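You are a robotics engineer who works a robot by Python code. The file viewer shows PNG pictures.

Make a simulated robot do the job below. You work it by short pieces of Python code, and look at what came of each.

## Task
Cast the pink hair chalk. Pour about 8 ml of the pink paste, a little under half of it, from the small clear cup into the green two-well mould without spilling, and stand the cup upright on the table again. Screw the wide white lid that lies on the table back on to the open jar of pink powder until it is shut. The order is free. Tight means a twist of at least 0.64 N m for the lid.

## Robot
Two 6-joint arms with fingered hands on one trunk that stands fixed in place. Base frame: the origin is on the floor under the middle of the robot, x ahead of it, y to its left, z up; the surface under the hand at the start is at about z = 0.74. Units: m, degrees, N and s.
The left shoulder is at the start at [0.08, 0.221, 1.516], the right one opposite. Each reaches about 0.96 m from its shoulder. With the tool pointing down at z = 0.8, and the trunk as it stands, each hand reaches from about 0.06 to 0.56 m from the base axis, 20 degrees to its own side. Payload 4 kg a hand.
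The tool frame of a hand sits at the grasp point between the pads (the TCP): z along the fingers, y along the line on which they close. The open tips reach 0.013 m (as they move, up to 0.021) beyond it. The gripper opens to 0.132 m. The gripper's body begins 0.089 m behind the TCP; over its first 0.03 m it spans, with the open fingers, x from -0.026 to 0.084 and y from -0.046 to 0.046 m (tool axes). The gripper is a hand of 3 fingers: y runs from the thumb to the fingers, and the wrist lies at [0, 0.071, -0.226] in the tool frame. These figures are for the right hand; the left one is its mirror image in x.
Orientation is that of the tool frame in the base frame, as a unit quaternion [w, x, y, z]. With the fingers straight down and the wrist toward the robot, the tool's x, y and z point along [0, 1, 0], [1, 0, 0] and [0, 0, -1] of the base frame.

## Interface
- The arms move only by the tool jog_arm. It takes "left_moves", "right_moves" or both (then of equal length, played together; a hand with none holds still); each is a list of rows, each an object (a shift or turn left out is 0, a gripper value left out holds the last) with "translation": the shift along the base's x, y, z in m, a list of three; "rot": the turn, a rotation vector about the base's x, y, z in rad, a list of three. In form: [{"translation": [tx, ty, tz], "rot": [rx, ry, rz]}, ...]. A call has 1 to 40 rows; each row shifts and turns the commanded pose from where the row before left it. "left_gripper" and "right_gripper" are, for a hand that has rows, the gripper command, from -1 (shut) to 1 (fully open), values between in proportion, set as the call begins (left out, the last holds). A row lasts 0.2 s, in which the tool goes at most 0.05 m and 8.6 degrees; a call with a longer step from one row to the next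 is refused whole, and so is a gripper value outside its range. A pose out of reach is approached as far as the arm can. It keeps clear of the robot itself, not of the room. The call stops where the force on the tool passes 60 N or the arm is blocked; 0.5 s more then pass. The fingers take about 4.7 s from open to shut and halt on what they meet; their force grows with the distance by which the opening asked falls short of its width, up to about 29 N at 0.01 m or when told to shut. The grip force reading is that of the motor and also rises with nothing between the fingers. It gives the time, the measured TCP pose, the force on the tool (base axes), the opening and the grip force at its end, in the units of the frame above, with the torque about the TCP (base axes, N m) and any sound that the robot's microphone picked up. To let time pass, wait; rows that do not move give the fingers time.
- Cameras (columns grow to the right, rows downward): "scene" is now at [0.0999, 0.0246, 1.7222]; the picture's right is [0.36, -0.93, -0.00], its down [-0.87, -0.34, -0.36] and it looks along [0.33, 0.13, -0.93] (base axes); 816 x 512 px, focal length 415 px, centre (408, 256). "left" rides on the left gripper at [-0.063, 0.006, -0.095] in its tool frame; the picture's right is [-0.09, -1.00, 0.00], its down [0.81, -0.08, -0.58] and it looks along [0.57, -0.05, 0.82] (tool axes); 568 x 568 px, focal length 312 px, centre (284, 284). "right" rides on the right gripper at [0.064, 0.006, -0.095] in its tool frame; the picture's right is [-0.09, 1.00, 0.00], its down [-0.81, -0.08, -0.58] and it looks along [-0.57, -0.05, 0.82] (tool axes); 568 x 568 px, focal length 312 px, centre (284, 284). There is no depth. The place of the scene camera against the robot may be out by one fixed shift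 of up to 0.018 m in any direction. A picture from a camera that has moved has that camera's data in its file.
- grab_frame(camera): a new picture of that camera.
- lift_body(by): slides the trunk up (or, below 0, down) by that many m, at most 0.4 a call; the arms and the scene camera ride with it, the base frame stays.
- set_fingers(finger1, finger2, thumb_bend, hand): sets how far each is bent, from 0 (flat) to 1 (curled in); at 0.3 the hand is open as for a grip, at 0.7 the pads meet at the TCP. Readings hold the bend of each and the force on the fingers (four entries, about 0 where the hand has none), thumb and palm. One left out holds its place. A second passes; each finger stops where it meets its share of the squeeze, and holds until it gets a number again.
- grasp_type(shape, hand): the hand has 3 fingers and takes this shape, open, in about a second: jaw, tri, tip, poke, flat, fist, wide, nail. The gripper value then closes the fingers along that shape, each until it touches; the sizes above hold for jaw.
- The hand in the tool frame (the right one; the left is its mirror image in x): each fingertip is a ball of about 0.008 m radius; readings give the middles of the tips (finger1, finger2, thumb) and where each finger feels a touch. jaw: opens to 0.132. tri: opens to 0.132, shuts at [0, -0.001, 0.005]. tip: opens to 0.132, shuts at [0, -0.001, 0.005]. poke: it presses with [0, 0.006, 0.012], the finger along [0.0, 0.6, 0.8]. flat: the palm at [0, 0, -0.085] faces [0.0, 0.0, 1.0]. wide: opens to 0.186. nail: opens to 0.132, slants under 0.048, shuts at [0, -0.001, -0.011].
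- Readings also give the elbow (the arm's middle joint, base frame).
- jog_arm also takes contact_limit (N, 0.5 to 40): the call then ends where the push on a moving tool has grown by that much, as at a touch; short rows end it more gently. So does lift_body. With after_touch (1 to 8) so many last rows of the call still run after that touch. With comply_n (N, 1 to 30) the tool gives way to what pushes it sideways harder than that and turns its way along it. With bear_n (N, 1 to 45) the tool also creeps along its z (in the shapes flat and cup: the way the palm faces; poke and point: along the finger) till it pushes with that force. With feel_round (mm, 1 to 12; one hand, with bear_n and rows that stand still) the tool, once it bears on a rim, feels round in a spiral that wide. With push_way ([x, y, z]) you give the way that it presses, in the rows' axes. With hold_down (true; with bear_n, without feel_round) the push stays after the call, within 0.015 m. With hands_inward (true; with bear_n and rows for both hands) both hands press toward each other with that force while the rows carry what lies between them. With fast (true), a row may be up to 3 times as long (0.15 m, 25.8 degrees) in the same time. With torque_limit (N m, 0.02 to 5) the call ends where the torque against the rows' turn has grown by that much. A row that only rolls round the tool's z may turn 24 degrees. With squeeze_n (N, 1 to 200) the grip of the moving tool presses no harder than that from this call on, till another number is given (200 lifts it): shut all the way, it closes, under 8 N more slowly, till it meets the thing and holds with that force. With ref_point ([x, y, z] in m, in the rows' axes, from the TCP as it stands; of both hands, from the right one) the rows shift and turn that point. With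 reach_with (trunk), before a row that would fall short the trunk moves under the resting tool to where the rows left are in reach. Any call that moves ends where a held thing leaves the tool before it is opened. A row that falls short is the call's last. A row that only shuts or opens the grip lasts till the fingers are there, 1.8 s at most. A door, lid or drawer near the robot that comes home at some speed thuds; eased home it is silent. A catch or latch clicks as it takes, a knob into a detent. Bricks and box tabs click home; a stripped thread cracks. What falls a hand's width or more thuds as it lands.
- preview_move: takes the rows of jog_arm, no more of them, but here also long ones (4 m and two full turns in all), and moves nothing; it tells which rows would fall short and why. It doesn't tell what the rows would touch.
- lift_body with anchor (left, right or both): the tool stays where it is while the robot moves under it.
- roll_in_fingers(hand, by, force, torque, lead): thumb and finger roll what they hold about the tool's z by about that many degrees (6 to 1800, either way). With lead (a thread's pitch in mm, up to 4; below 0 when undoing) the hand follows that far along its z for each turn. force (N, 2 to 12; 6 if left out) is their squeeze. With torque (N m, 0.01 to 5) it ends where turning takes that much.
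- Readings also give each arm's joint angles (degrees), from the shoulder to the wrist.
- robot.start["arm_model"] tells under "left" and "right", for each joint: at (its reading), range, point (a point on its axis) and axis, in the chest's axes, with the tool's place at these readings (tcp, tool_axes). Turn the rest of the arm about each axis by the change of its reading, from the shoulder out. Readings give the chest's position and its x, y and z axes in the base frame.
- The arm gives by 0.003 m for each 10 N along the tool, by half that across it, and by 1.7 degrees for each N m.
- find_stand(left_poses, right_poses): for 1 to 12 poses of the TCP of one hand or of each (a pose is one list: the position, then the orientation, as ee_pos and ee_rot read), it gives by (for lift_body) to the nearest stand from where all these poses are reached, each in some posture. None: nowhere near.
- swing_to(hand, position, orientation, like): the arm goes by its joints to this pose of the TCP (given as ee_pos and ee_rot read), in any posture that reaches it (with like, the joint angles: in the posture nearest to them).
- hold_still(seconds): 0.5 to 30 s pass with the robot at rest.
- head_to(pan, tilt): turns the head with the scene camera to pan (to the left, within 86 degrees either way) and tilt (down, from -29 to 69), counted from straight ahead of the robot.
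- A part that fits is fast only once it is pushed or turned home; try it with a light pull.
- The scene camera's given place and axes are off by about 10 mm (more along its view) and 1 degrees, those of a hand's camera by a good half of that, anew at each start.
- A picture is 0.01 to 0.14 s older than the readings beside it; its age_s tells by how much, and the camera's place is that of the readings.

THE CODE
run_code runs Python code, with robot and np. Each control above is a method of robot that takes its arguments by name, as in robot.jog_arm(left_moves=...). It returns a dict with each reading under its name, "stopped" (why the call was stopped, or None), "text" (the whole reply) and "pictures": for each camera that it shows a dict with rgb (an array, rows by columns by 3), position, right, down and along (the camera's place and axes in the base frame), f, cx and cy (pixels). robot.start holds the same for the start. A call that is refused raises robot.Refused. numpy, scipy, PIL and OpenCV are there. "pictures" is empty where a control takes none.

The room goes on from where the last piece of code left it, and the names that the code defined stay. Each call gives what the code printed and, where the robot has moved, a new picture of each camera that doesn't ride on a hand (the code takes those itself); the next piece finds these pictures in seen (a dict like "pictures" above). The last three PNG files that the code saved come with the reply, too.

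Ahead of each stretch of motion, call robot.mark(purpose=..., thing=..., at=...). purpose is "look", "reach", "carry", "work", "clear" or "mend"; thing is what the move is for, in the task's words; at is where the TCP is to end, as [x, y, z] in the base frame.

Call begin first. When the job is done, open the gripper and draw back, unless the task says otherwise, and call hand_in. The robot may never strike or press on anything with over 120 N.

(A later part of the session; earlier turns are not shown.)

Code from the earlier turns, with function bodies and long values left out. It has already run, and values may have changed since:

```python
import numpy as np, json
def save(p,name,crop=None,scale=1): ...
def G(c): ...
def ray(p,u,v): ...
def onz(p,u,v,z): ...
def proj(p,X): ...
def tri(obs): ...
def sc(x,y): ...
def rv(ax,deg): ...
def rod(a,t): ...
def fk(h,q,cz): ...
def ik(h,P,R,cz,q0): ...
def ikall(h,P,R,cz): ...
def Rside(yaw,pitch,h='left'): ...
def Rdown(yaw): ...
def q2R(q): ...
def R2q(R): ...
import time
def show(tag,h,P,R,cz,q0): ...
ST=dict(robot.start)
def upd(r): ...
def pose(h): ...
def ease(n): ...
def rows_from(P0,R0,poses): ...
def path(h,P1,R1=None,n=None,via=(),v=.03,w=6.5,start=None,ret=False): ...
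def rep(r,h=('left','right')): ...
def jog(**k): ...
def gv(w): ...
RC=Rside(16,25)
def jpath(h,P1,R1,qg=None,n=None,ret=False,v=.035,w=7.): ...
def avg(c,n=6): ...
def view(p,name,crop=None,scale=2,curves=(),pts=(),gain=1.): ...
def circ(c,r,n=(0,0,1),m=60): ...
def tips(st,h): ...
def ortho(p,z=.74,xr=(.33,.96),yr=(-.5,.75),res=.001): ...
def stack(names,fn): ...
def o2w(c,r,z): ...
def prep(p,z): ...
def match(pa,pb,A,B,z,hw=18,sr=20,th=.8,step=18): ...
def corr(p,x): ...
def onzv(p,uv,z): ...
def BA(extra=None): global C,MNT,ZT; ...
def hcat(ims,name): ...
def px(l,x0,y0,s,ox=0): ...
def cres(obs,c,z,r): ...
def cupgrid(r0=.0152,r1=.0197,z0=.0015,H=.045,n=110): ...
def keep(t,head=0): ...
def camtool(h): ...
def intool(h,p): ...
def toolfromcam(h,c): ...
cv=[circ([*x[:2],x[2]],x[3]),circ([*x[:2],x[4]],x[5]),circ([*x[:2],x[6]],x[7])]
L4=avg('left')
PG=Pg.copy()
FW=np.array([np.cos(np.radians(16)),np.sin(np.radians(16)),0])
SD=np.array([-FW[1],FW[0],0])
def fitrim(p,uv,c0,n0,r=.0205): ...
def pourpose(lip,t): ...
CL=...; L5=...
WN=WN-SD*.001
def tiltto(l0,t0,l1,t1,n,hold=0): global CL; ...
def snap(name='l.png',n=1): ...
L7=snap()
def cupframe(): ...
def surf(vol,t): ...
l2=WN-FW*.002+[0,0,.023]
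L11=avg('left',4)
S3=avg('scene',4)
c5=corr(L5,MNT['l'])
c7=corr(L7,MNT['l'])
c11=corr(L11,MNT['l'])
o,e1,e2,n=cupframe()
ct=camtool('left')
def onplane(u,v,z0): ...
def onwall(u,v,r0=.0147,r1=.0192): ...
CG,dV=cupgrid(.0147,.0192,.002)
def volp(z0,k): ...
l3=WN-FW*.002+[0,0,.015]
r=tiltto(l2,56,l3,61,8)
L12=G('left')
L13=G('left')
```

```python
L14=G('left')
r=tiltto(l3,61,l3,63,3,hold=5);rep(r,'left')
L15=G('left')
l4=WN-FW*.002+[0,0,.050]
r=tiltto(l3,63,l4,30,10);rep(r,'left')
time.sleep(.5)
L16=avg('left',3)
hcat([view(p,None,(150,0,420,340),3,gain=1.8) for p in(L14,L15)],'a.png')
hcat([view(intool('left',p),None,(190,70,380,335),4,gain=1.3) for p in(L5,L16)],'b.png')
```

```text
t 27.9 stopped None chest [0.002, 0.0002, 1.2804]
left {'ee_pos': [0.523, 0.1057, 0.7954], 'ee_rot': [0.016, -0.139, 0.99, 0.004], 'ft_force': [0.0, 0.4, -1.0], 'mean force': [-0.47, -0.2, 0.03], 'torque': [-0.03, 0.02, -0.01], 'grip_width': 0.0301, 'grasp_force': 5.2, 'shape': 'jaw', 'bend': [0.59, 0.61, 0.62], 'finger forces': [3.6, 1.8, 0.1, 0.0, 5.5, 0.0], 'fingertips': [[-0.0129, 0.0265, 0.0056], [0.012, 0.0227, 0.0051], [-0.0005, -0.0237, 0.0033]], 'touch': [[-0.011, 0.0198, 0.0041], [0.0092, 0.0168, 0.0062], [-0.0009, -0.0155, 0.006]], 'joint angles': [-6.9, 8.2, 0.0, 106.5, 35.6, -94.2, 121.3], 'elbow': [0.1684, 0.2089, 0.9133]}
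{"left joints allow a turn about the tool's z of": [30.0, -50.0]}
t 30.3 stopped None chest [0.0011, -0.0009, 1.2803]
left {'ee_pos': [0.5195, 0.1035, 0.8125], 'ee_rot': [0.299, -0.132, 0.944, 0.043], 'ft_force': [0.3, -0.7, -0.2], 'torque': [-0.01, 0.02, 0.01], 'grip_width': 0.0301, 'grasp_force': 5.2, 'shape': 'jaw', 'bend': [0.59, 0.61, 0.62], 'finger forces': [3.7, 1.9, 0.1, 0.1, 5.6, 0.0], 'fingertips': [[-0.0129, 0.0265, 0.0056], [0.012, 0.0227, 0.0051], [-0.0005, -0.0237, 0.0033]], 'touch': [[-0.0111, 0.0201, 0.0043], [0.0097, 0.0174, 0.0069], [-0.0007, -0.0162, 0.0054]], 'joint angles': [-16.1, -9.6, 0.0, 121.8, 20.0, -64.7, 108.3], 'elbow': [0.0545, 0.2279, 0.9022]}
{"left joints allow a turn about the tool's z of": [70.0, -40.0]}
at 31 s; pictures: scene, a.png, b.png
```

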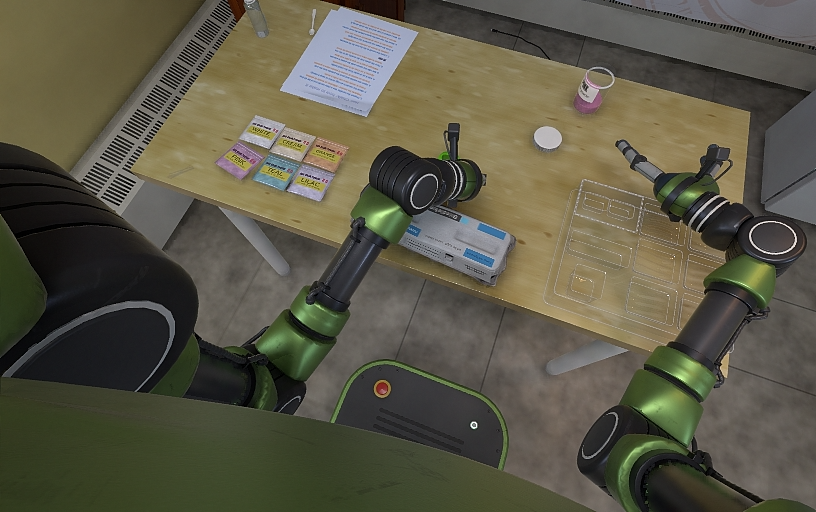

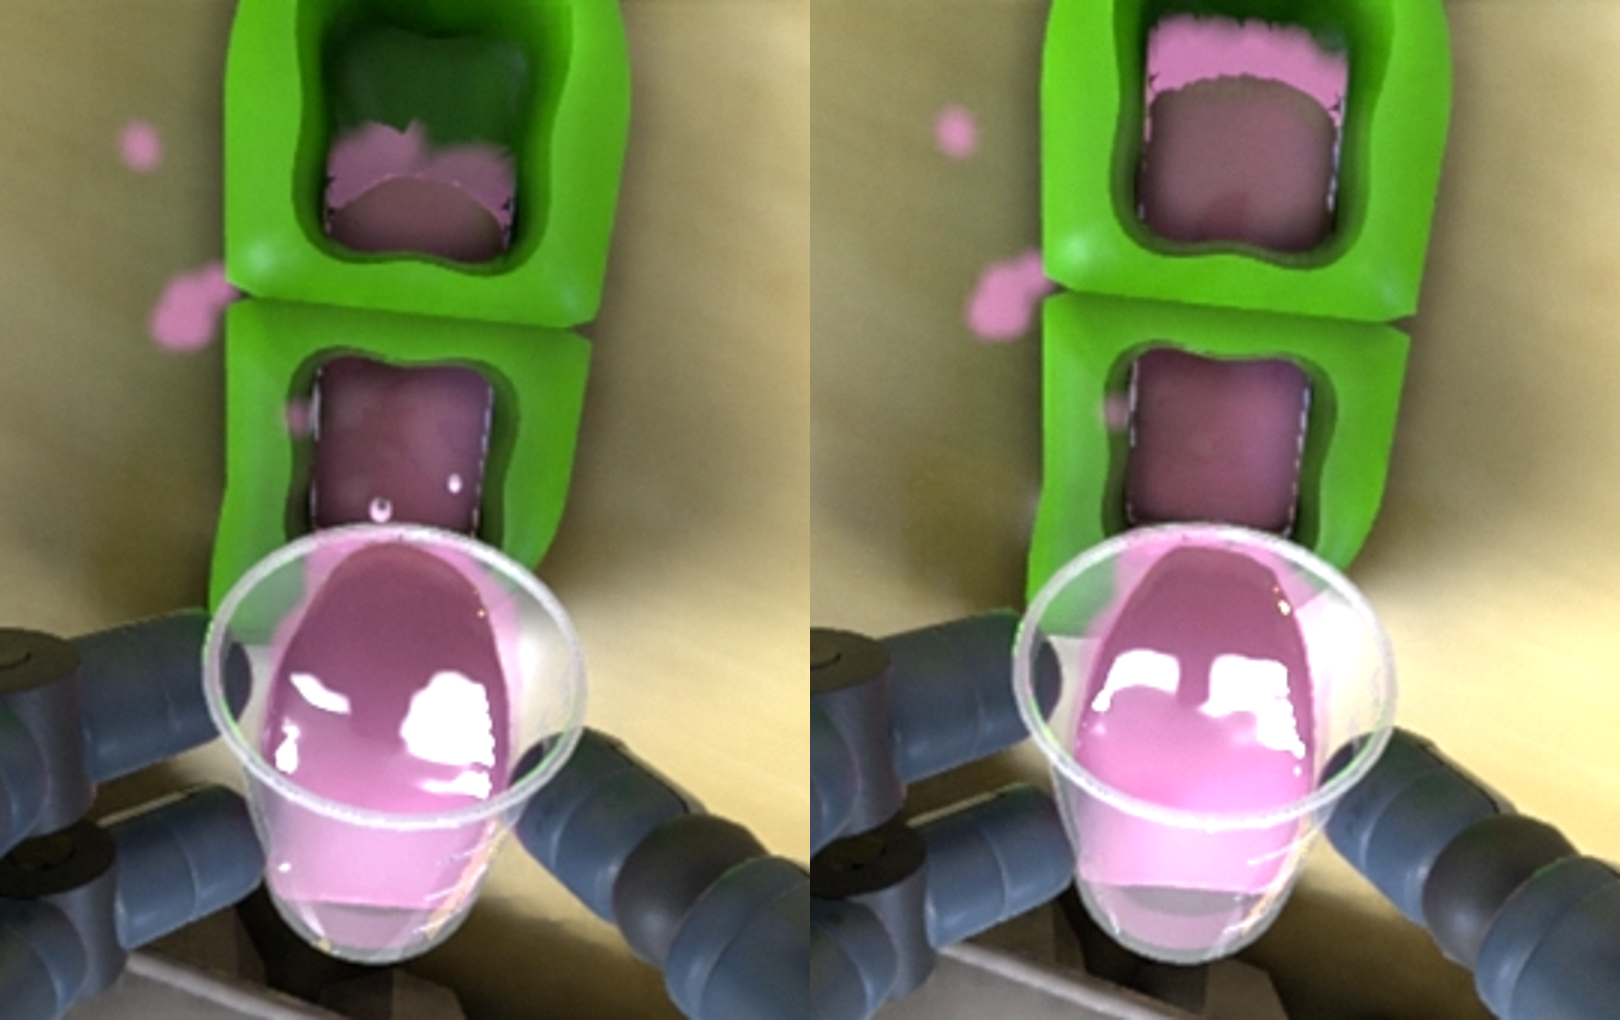

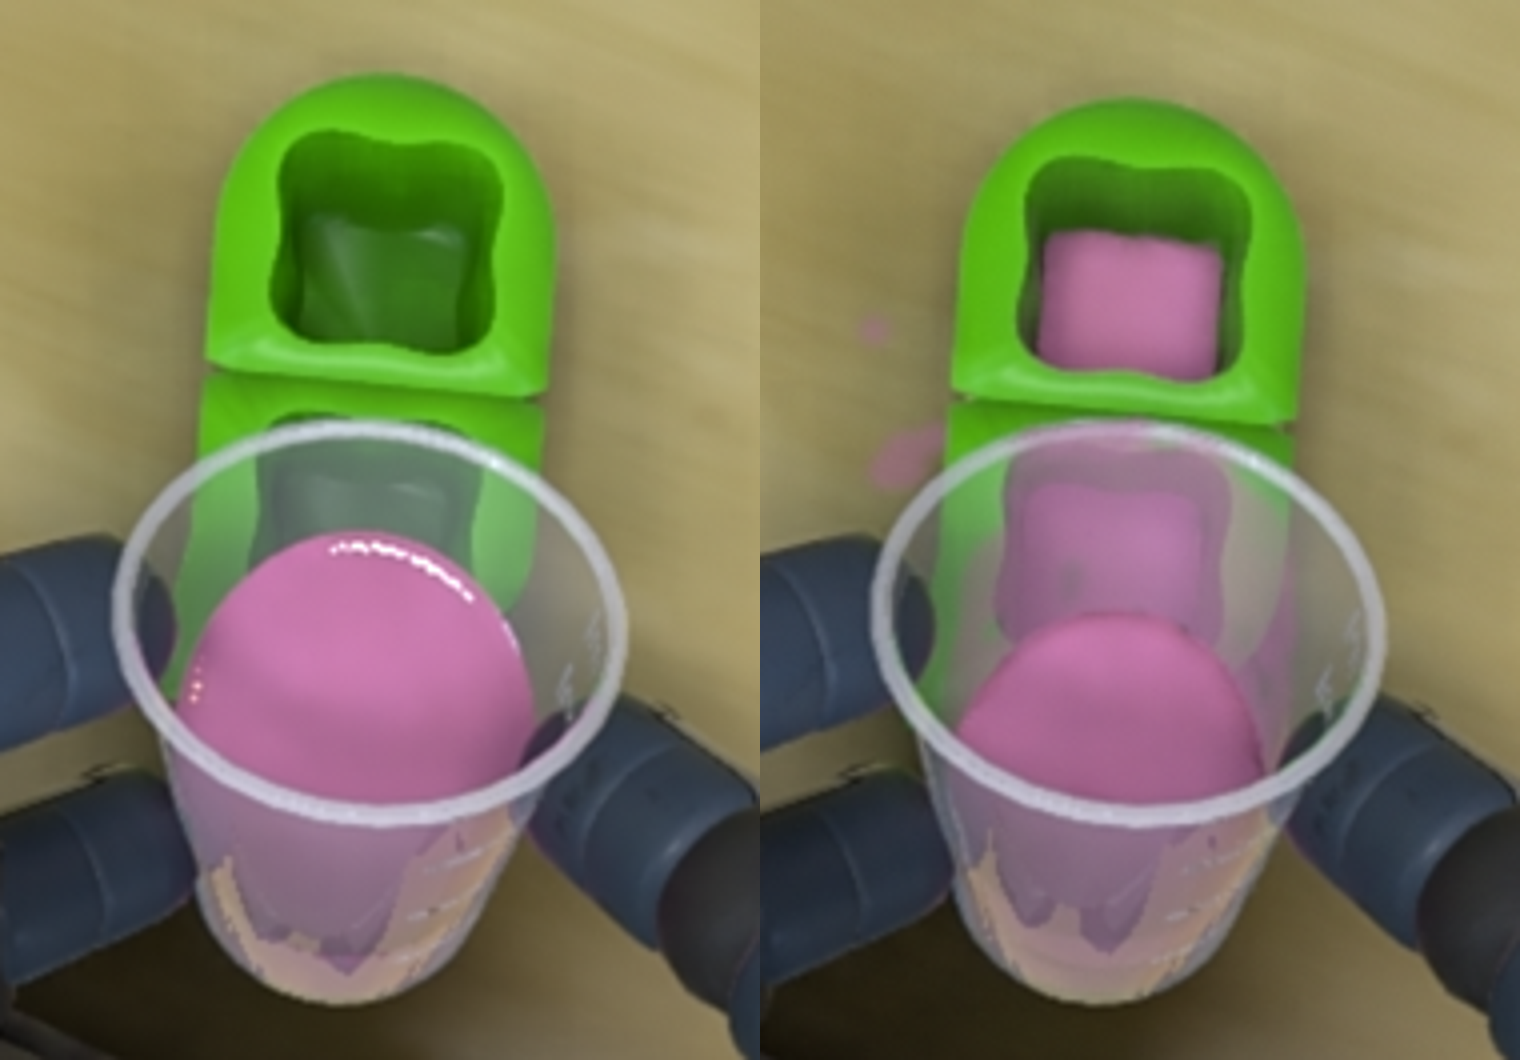

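```python
def fitsurf(pts,k=None):
    Y=np.array([onwall(u,v) for u,v in pts])
    kk,z0=np.polyfit(Y[:,0],Y[:,2],1);z1=np.mean(Y[:,2]-k*Y[:,0]);print(Y.round(4).tolist());print('free',z0,kk,volp(z0,kk),'fixed',z1,volp(z1,k))
k=np.tan(np.radians(28.5))
fitsurf(px([(362,531),(280,557),(450,558),(215,625),(505,625),(185,685),(528,690)],190,70,4),k)
fitsurf(px([(1118,610),(1040,635),(1195,633),(990,685),(1235,682),(962,725),(1258,735)],190,70,4,760),k)
L17=avg('left',3);view(intool('left',L17),'b.png',(190,70,380,335),4,[],gain=1.3)
print('floor lines',[onplane(150+380/3,v/3,.002) for v in(903,886)])
```

```text
[[0.0181, 0.0009, 0.0342], [0.0157, 0.0087, 0.0323], [0.0163, -0.0078, 0.0335], [0.0098, 0.0146, 0.0285], [0.0112, -0.0137, 0.0302], [0.0038, 0.0169, 0.0264], [0.0058, -0.0164, 0.0272]]
free 0.023859953200642364 0.5621343218300106 17.833035806291242 fixed 0.024080732384096915 18.02069579622169
[[0.0171, 0.0006, 0.0238], [0.0145, 0.0086, 0.0218], [0.0153, -0.0075, 0.0232], [0.0098, 0.0134, 0.0189], [0.0115, -0.0121, 0.0204], [0.0048, 0.0158, 0.0183], [0.0069, -0.015, 0.0177]]
free 0.014771760196941004 0.5101058591755703 9.862822997145976 fixed 0.014397018601146432 9.582788493040873
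floor lines [array([-0.0087, -0.0007,  0.002 ]), array([-0.0059, -0.0005,  0.002 ])]
at 31 s; pictures: b.png
```

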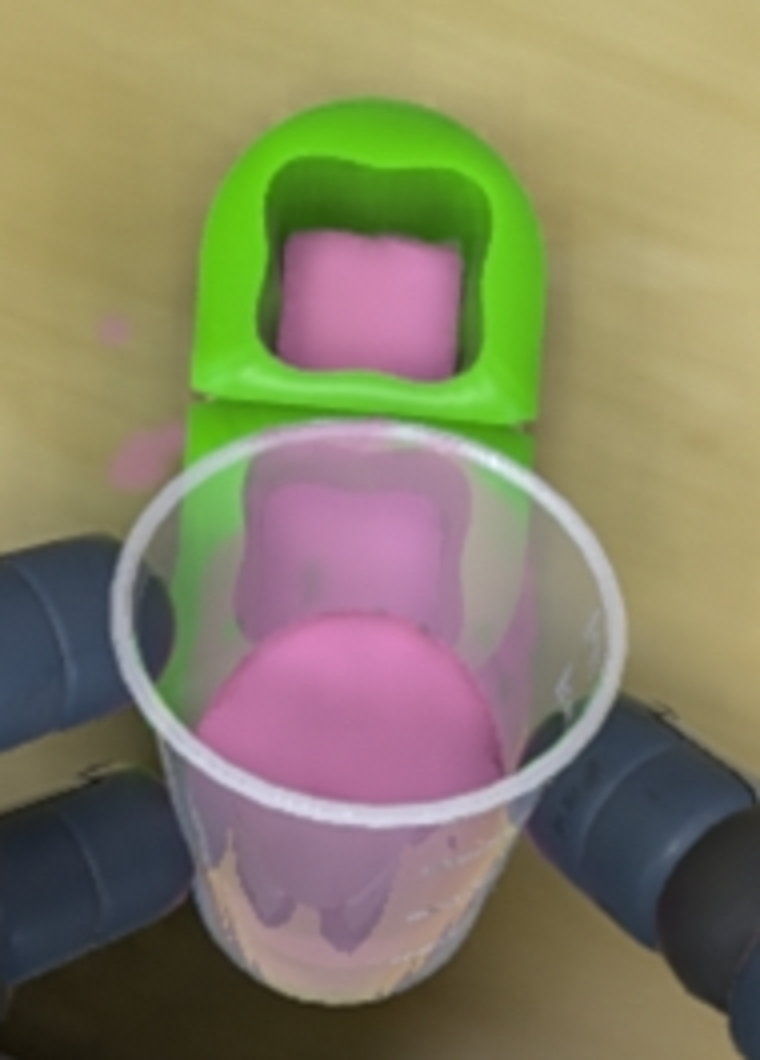

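```python
robot.mark(purpose='carry',thing='small clear cup back on the table',at=[float(x) for x in PG])
Pa=PG+[0,0,.006]
rows=path('left',Pa,RC,via=[CL[0]+[.03,.06,.025],PG+[0,0,.06]],start=CL,v=.024)
r=jog(left_moves=rows);rep(r,'left')
L18=G('left')
r=jog(left_moves=[dict(translation=[0,0,-.0015])]*6,contact_limit=1.5);rep(r,'left');print(r['text'][:300])
L19=avg('left',3)
view(corr(L19,MNT['l']),'l.png',(110,130,460,400),3.5,cv,gain=1.4)
```

```text
t 34.8 stopped None chest [0.0034, 0.0001, 1.2808]
left {'ee_pos': [0.7719, 0.2887, 0.7758], 'ee_rot': [0.53, -0.119, 0.836, 0.078], 'ft_force': [0.3, 0.6, -1.1], 'torque': [-0.01, -0.01, -0.03], 'grip_width': 0.0302, 'grasp_force': 5.2, 'shape': 'jaw', 'bend': [0.59, 0.61, 0.62], 'finger forces': [3.5, 1.9, 0.0, 0.0, 5.6, 0.0], 'fingertips': [[-0.0129, 0.0265, 0.0056], [0.012, 0.0227, 0.0051], [-0.0005, -0.0237, 0.0033]], 'touch': [[-0.0106, 0.02, 0.0039], [0.0104, 0.0172, 0.006], [-0.0011, -0.016, 0.0059]], 'joint angles': [9.4, 16.2, 0.0, 70.4, 63.2, -38.4, 36.0], 'elbow': [0.2187, 0.2422, 0.9306]}
{"left joints allow a turn about the tool's z of": [280.0, -60.0]}
t 37.1 stopped stopped in row 6 (left hand): the force on the tool changed by as much as was asked; the commanded pose now lies on the row's line, as far along as the tool got chest [0.0033, 0.0002, 1.2808]
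left {'ee_pos': [0.7714, 0.289, 0.7685], 'ee_rot': [0.53, -0.119, 0.836, 0.077], 'ft_force': [0.8, -0.2, 1.1], 'torque': [-0.01, 0.02, 0.01], 'grip_width': 0.0305, 'grasp_force': 4.6, 'shape': 'jaw', 'bend': [0.59, 0.61, 0.62], 'finger forces': [3.7, 1.8, 0.0, 0.0, 5.4, 0.0], 'fingertips': [[-0.0129, 0.0265, 0.0056], [0.012, 0.0227, 0.0051], [-0.0005, -0.0237, 0.0033]], 'touch': [[-0.0111, 0.0207, 0.0039], [0.01, 0.0166, 0.0064], [-0.0016, -0.0161, 0.0065]], 'joint angles': [9.4, 16.4, 0.0, 69.1, 64.6, -37.9, 34.4], 'elbow': [0.218, 0.2437, 0.9317]}
{"left joints allow a turn about the tool's z of": [280.0, -60.0], 'stopped in row 6 (left hand)': "the force on the tool changed by as much as was asked; the commanded pose now lies on the row's line, as far along as the tool got"}
t: 37.1
left_ee_pos: [0.7714, 0.289, 0.7685]
left_ee_rot: [0.53, -0.119, 0.836, 0.077]
left_ft_force: [0.8, -0.2, 1.1]
left_torque: [-0.01, 0.02, 0.01]
left_grip_width: 0.0305
left_grasp_force: 4.6
left_shape: jaw
left_bend: [0.59, 0.61, 0.62]
left_finger forces: [3.7, 1.8, 0.0, 0.0, 5.4, 0.0]
left_
at 37 s; pictures: scene, l.png
```

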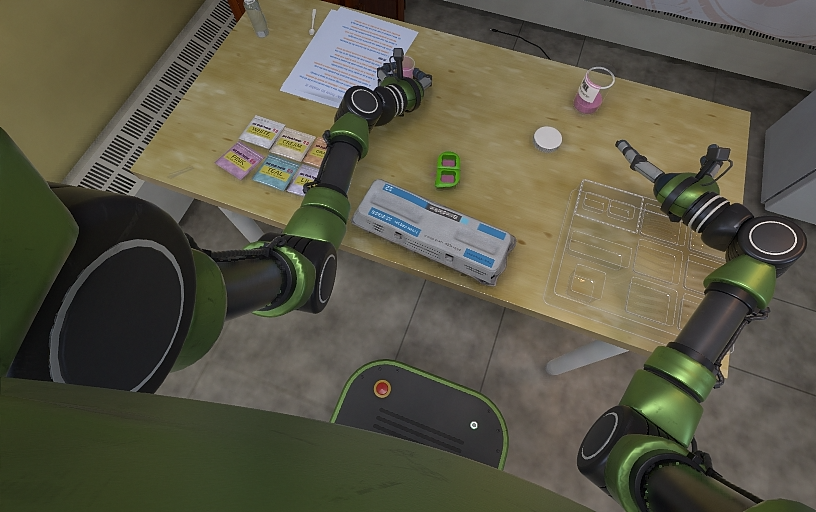

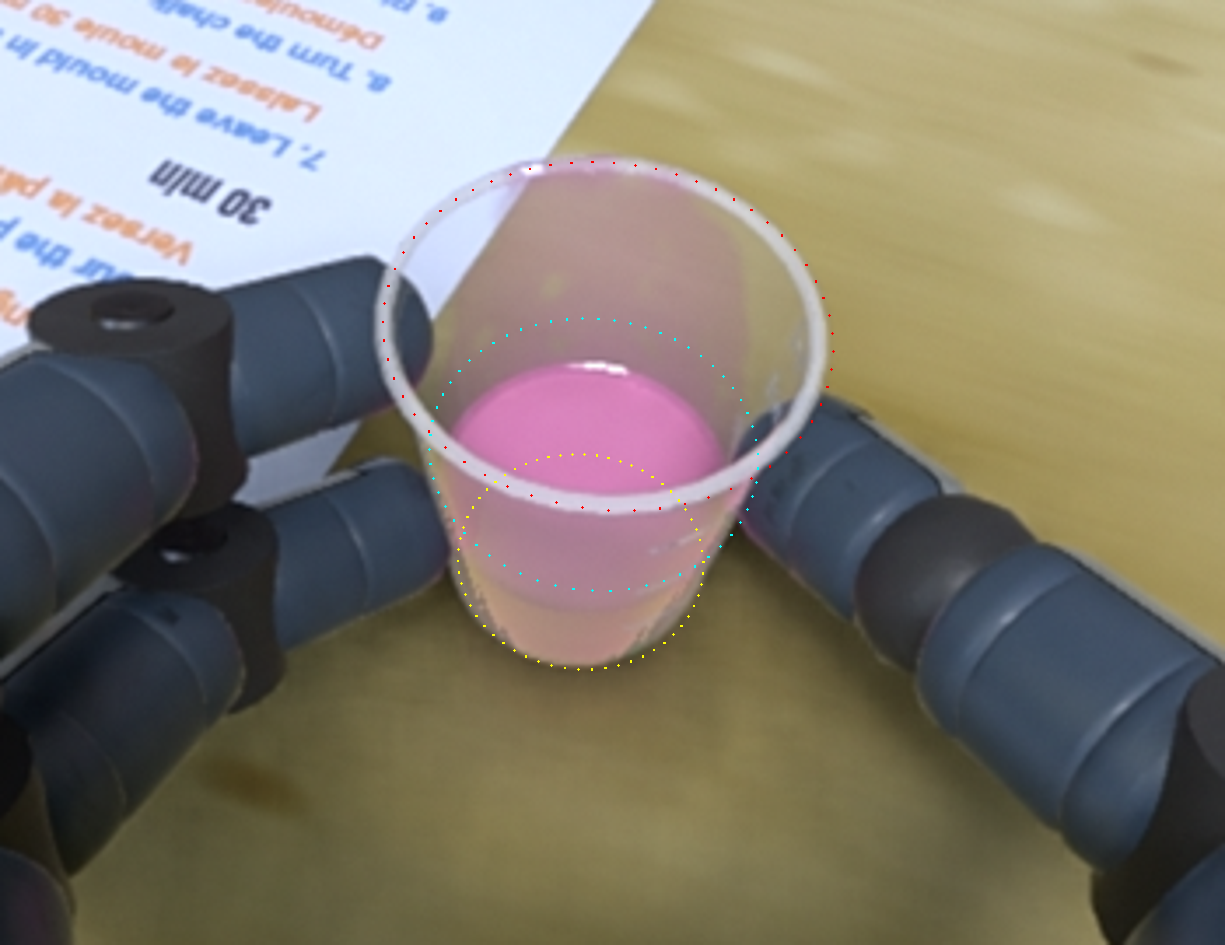

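```python
fitsurf(px([(595,362),(520,377),(670,385),(475,408),(705,415),(456,437),(720,445)],110,130,3.5),-.02)
def onx(h,u,v,x):
    a,d=ray(camtool(h),u,v);return a+d*(x-a[0])/d[0]
print('hub .085',onx('left',124/1.6,350/1.6,-.024),onx('left',880/1.6,590/1.6,-.013))
print('hub .03',onx('left',295/2,437/2,-.024),onx('left',85/2,548/2,-.024),onx('left',988/2,690/2,-.013))
def box(lo,hi,m=10):
    out=[]
    for ax in range(3):
        for a in(0,1):
            for b in(0,1):
                p=np.zeros((m,3));o_=[i for i in range(3) if i!=ax];p[:,ax]=np.linspace(lo[ax],hi[ax],m);p[:,o_[0]]=(lo,hi)[a][o_[0]];p[:,o_[1]]=(lo,hi)[b][o_[1]];out.append(p)
    return np.vstack(out)
Pr,Rr=pose('right');pts=fk('right',ST['right_joint angles'],1.28)[2]
view(C['S2'],'a.png',(600,120,816,340),5,[Pr+box([.05,-.007,-.119],[.084,.019,-.089])@Rr.T,circ(pts[5],.05,pts[5]-C['S2']['position'])],[pts[5],Pr],gain=1.5)
S4=avg('scene',3);c=corr(S4,MNT['s']);Pl,Rl=pose('left');ptl=fk('left',ST['left_joint angles'],1.28)[2]
c3=corr(S3,MNT['s']);pt3=fk('left',[-8.6,4.3,0,111.5,32.2,-89.4,118.6],1.28)[2]
hcat([view(c,None,(320,35,450,165),6,[Pl+box([-.084,-.007,-.119],[-.05,.019,-.089])@Rl.T,circ(ptl[5],.05,ptl[5]-c['position'])],[ptl[5]],gain=1.5),view(c3,None,(360,70,500,210),6,[circ(pt3[5],.05,pt3[5]-c['position'])],[pt3[5]],gain=1.5)],'b.png')
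print('egg',tri([(C['S2'],513,234),(C['S1'],488,279)]),tri([(C['S2'],374,181),(C['S1'],385,234)]),tri([(C['S2'],444,210),(C['S1'],437,260)]))
view(C['S2'],'c.png',(440,160,720,350),5,[box([.36,-.045,.744],[.455,.245,.81],30),box([.36,-.43,.744],[.616,-.129,.789],30)],gain=1.2)
```

```text
[[0.0164, 0.0, 0.0174], [0.0136, 0.0091, 0.0168], [0.0136, -0.0093, 0.0177], [0.0084, 0.0141, 0.0169], [0.0093, -0.0136, 0.0179], [0.004, 0.0159, 0.0169], [0.0054, -0.0155, 0.0174]]
free 0.017109566069744044 0.01702872295520174 11.63482234363503 fixed 0.017483690085819643 11.948235873870471
hub .085 [-0.024   0.0538 -0.0239] [-0.013  -0.0584 -0.0542]
hub .03 [-0.024   0.0375 -0.0201] [-0.024  0.047 -0.049] [-0.013  -0.0493 -0.048 ]
egg (array([ 0.4333, -0.0296,  0.8403]), [array([-0.6, -0.3]), array([0.5, 0.3])]) (array([0.4677, 0.2336, 0.8077]), [array([ 1.6, -0.3]), array([-1.3,  0.3])]) (array([0.4387, 0.0915, 0.8355]), [array([0.2, 0.1]), array([-0.2, -0. ])])
at 37 s; pictures: a.png, b.png, c.png
```

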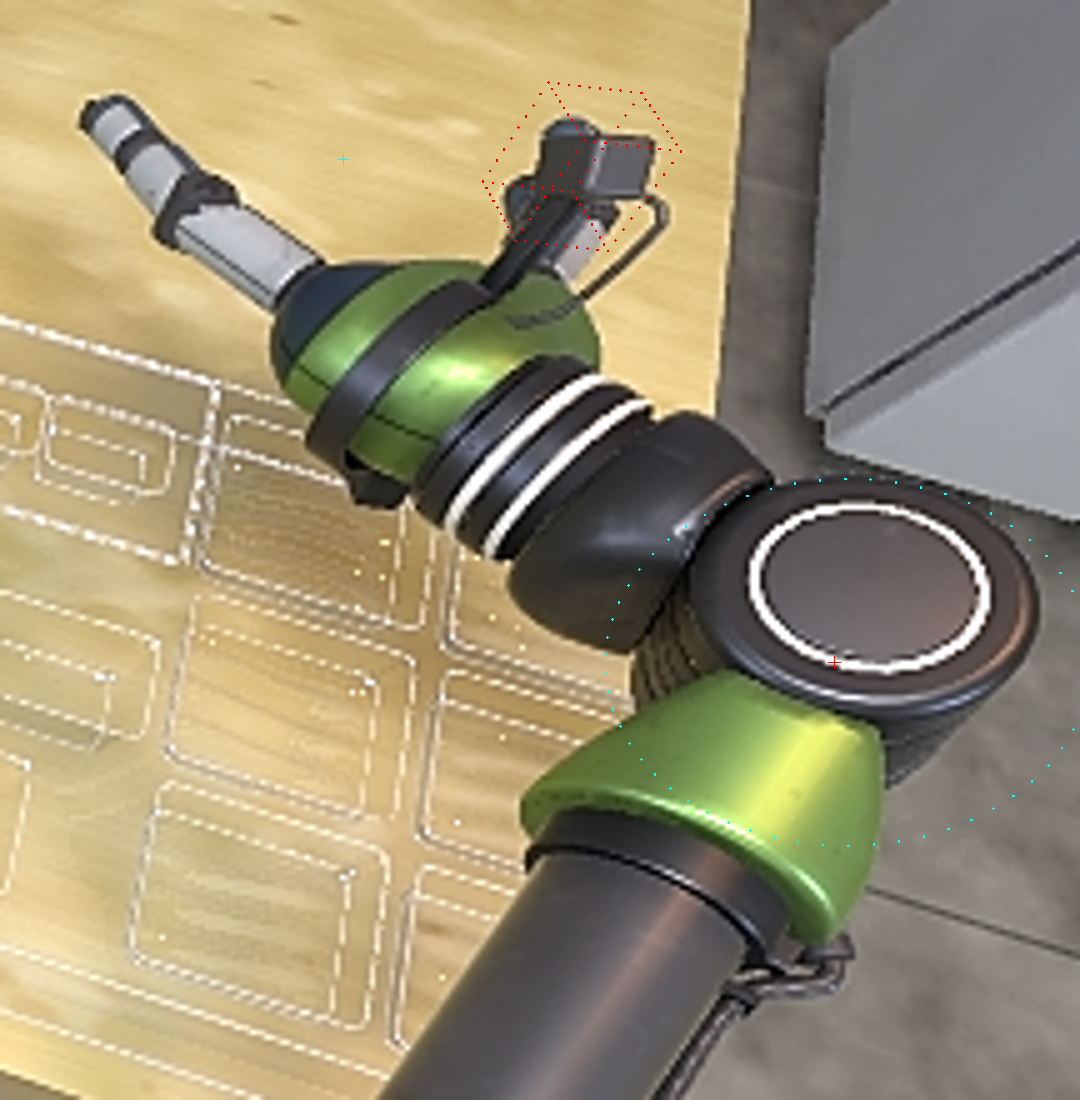

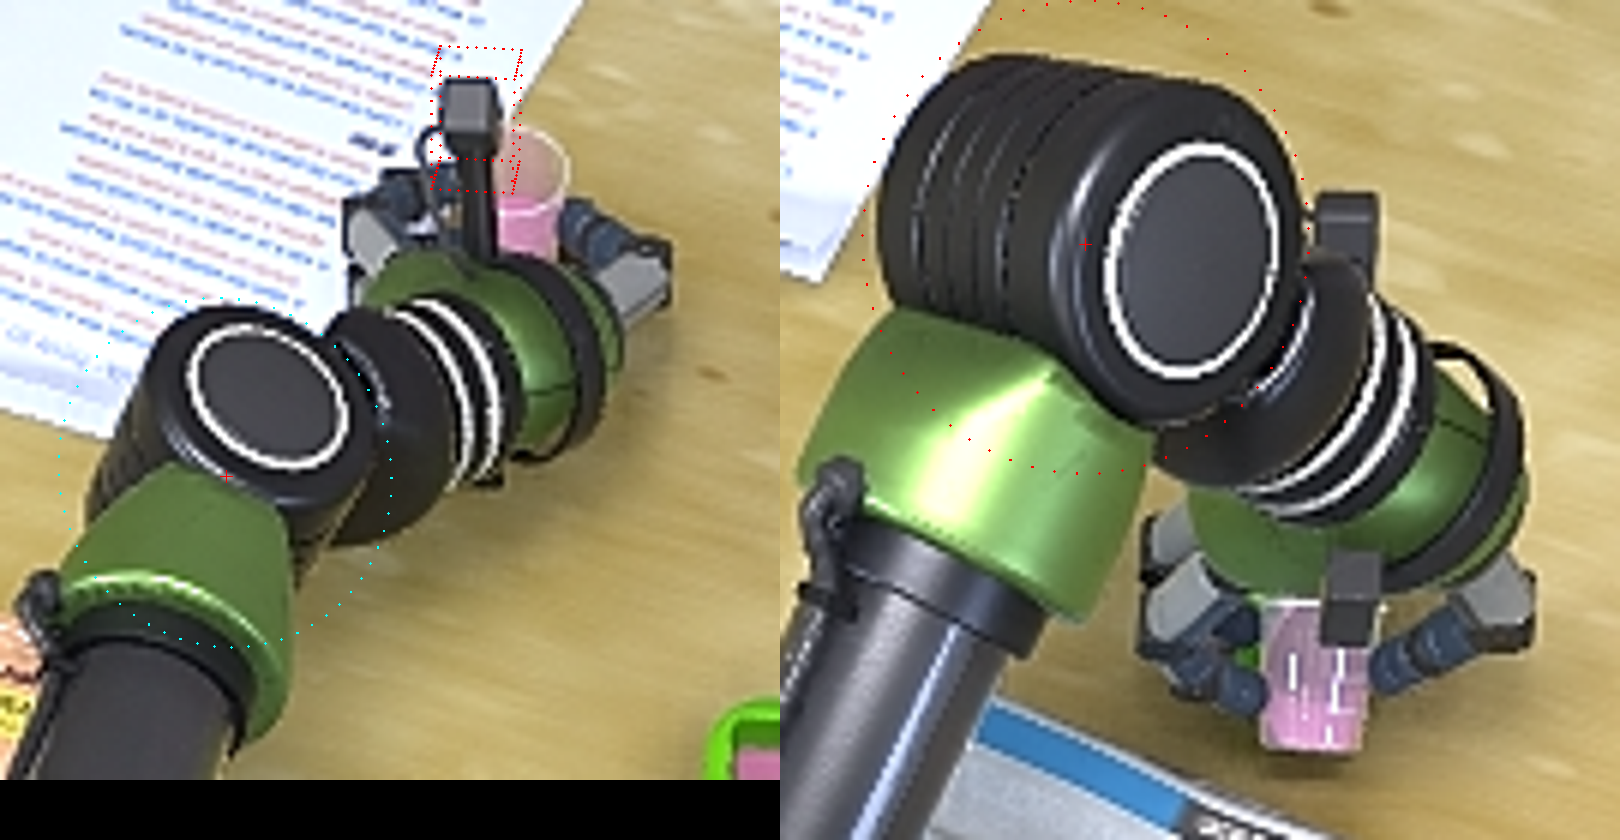

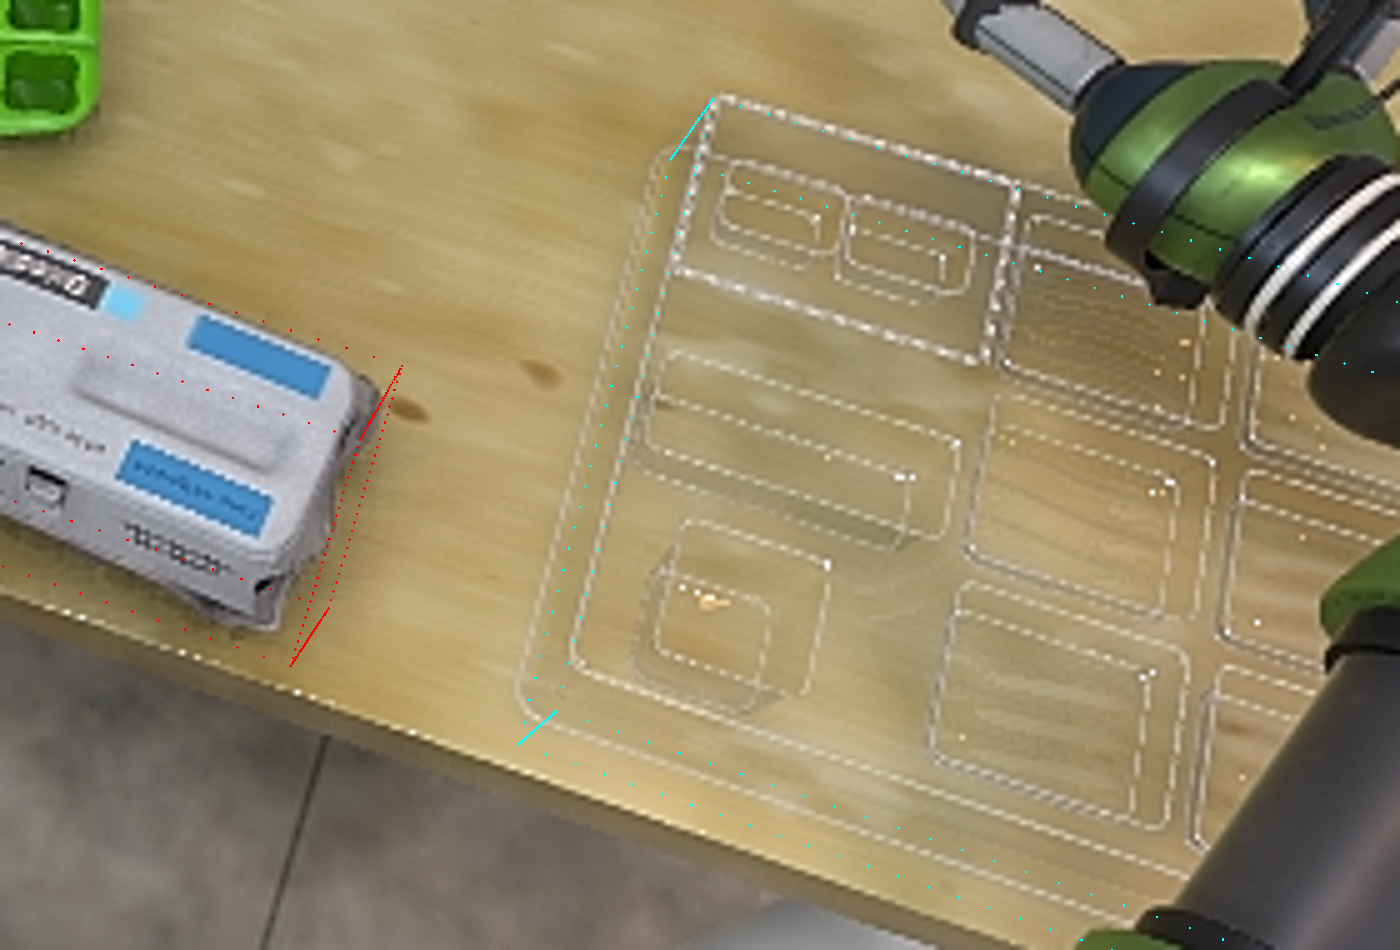

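```python
time.sleep(2.0);L20=avg('left',6)
def ring(z,r0=.0147,r1=.0192): return circ(o+n*z,r0+(r1-r0)*z/.045,n,70)
hcat([view(intool('left',p),None,(210,165,355,330),4.3,gain=1.35) for p in(L4,L19,L20)],'a.png')
hcat([view(intool('left',p),None,(210,165,355,330),4.3,[ring(z)],gain=1.35) for p,z in((L4,.0248),(L18,.0173),(L20,.0173))],'b.png')
for nm,p in(('L4',L4),('L18',L18),('L19',L19),('L20',L20)):
    a=np.asarray(p['rgb'],float)[:,262:270].mean(1);q=a[:,2]-a[:,1];g=np.gradient(q)
    b=np.asarray(p['rgb'],float)[:,272:286].mean(1);g2=np.gradient(b[:,2]-b[:,1])
    print(nm,'far',205+np.argmax(g[205:250]),'near',285+np.argmin(g2[285:315]))
```

```text
L4 far 221 near 296
L18 far 239 near 306
L19 far 234 near 304
L20 far 234 near 304
at 37 s; pictures: a.png, b.png
```

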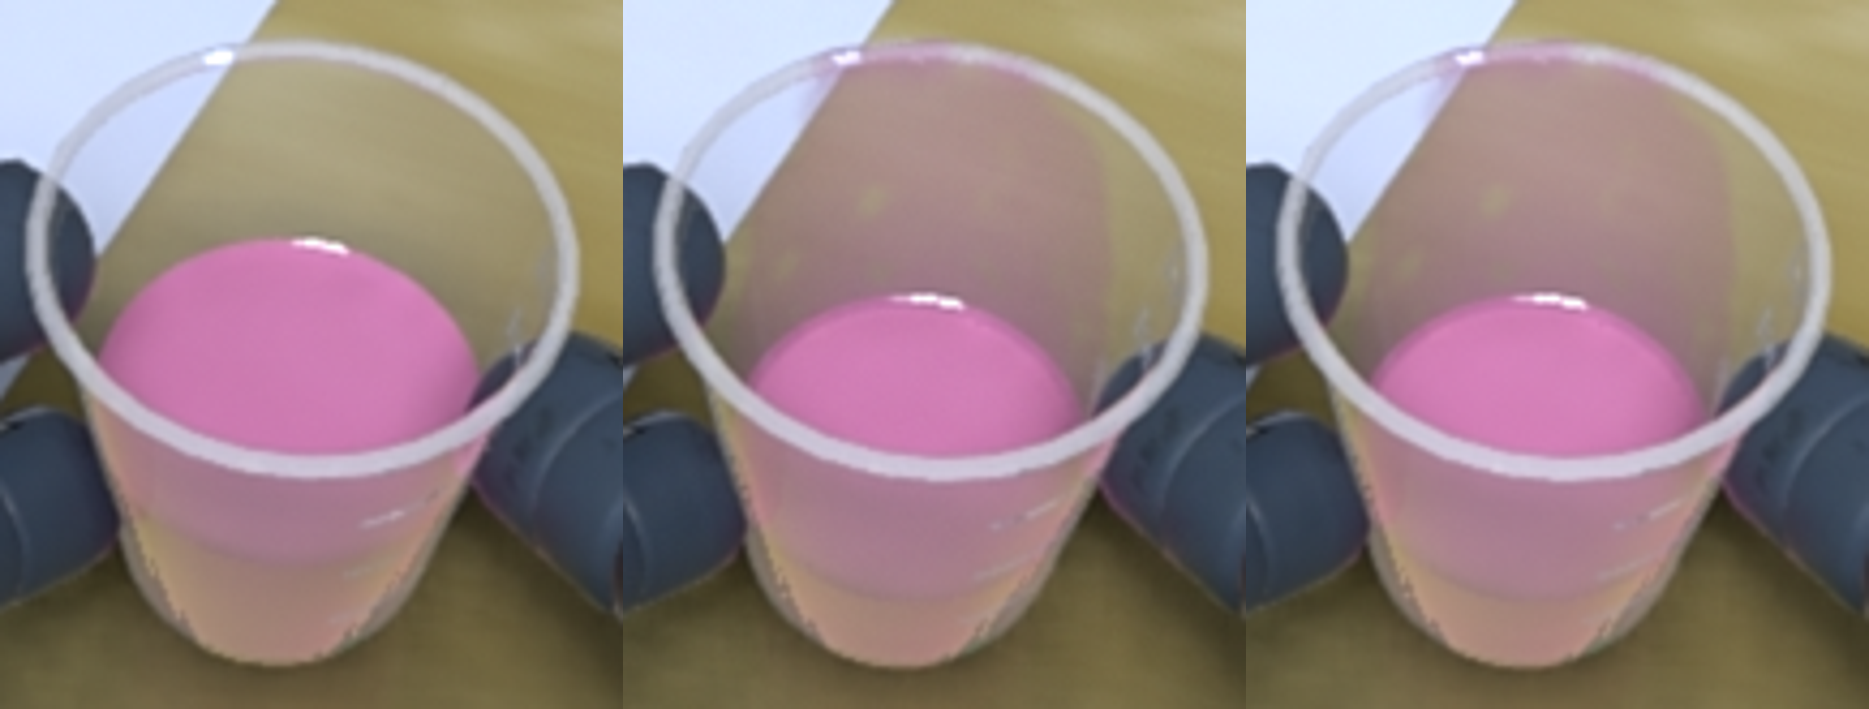

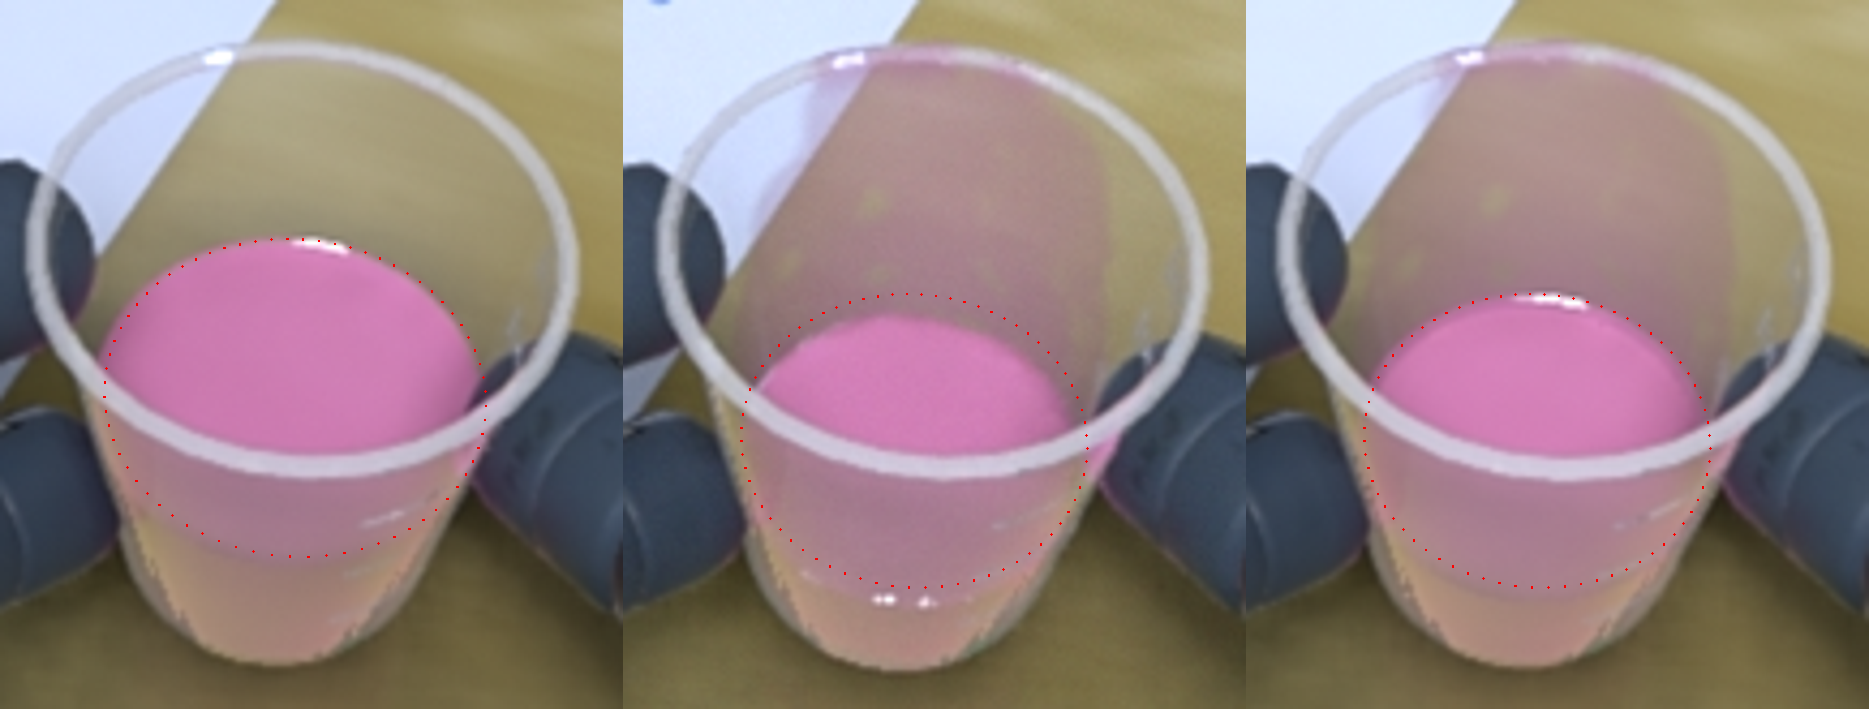

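```python
Ps=(pose('left')[0]+toolfromcam('left',corr(L20,MNT['l']))[0]+PG)/3
la=WN-FW*.002+[0,0,.042];lb=WN-FW*.002+[0,0,.018]
Pa,Ra=pourpose(la,40)
ps=path('left',Pa,Ra,via=[Ps+[0,0,.07],Pa+[.03,.06,.025]],start=(Ps,RC),v=.024,ret=True)
ps+=[pourpose(la+(lb-la)*s,40+18*s) for s in ease(7)]
robot.mark(purpose='mend',thing='pour the missing pink paste into the green mould',at=[float(x) for x in pourpose(l3,65)[0]])
r=jog(left_moves=rows_from(Ps,RC,ps));CL=ps[-1];rep(r,'left')
L21=snap('a.png')
```

```text
t 42.2 stopped None chest [0.003, -0.0003, 1.2808]
left {'ee_pos': [0.5222, 0.1057, 0.7957], 'ee_rot': [0.061, -0.141, 0.988, 0.01], 'ft_force': [-0.3, 1.3, -1.8], 'torque': [-0.04, 0.0, 0.01], 'grip_width': 0.0305, 'grasp_force': 4.8, 'shape': 'jaw', 'bend': [0.59, 0.61, 0.62], 'finger forces': [3.7, 1.9, 0.0, 0.0, 5.5, 0.1], 'fingertips': [[-0.0129, 0.0265, 0.0056], [0.012, 0.0227, 0.0051], [-0.0005, -0.0237, 0.0033]], 'touch': [[-0.0111, 0.0205, 0.0042], [0.0101, 0.0173, 0.0063], [-0.0013, -0.016, 0.0059]], 'joint angles': [-8.0, 5.1, 0.0, 109.9, 33.1, -90.2, 119.2], 'elbow': [0.1477, 0.2115, 0.9083]}
{"left joints allow a turn about the tool's z of": [40.0, -50.0]}
lip rel near well -0.0021035705788869236 -0.0011555687033168623 0.781741970879426
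at 43 s; pictures: scene, a.png
```

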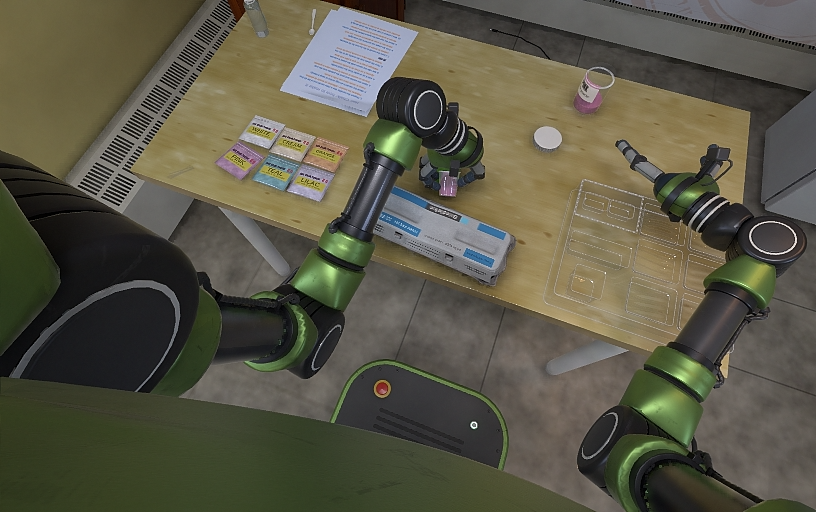

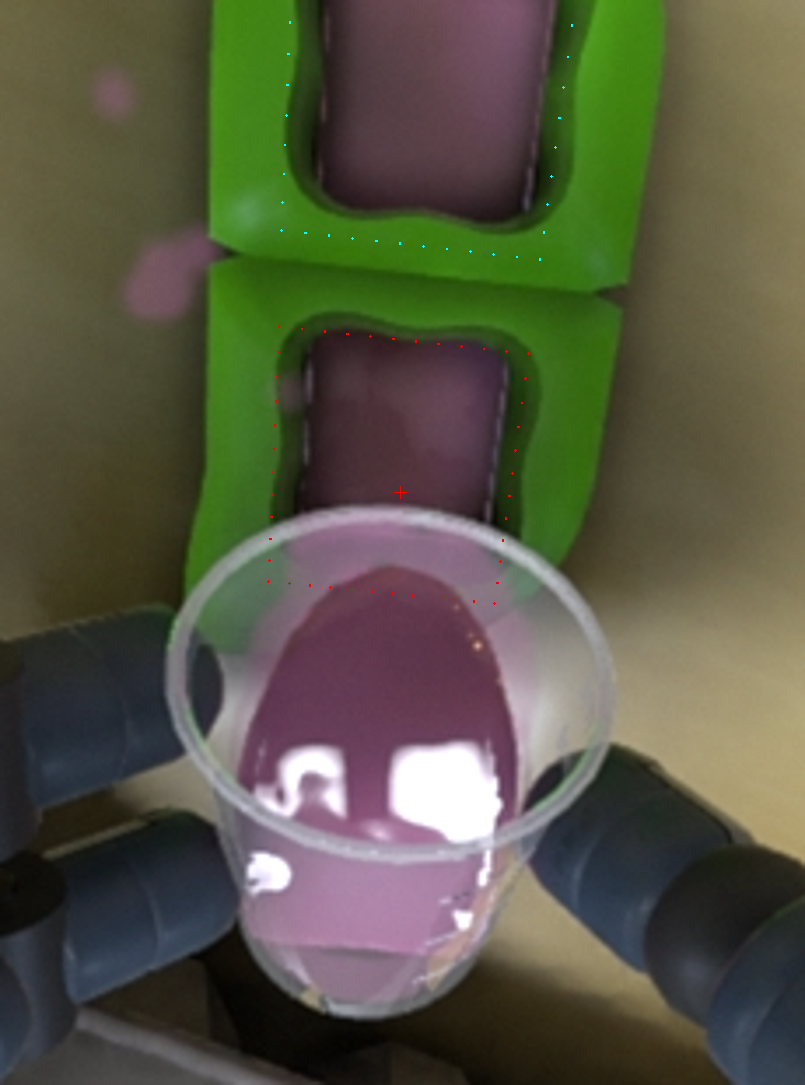

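```python
robot.mark(purpose='work',thing='pour pink paste into the green mould',at=[float(x) for x in pourpose(l3,65)[0]])
l5=l3-SD*.0007
r=tiltto(lb,58,l5,65.2,8,hold=5);rep(r,'left')
L22=G('left')
hcat([view(p,None,(150,0,420,340),3,gain=1.8) for p in(L15,L22)],'a.png')
```

```text
t 45.4 stopped None chest [0.0031, -0.0003, 1.2808]
left {'ee_pos': [0.5237, 0.1051, 0.7954], 'ee_rot': [-0.002, -0.14, 0.99, 0.002], 'ft_force': [-0.1, 0.5, -0.1], 'mean force': [-0.29, 0.17, -0.19], 'torque': [-0.03, 0.0, 0.01], 'grip_width': 0.0305, 'grasp_force': 5.0, 'shape': 'jaw', 'bend': [0.59, 0.61, 0.62], 'finger forces': [3.7, 1.9, 0.1, 0.0, 5.4, 0.0], 'fingertips': [[-0.0129, 0.0265, 0.0056], [0.012, 0.0227, 0.0051], [-0.0005, -0.0237, 0.0033]], 'touch': [[-0.0108, 0.0193, 0.0038], [0.0101, 0.0176, 0.0059], [-0.0009, -0.0161, 0.0056]], 'joint angles': [-6.5, 9.3, 0.0, 104.9, 36.5, -95.2, 122.4], 'elbow': [0.1783, 0.2089, 0.9139]}
{"left joints allow a turn about the tool's z of": [30.0, -50.0]}
at 46 s; pictures: scene, a.png
```

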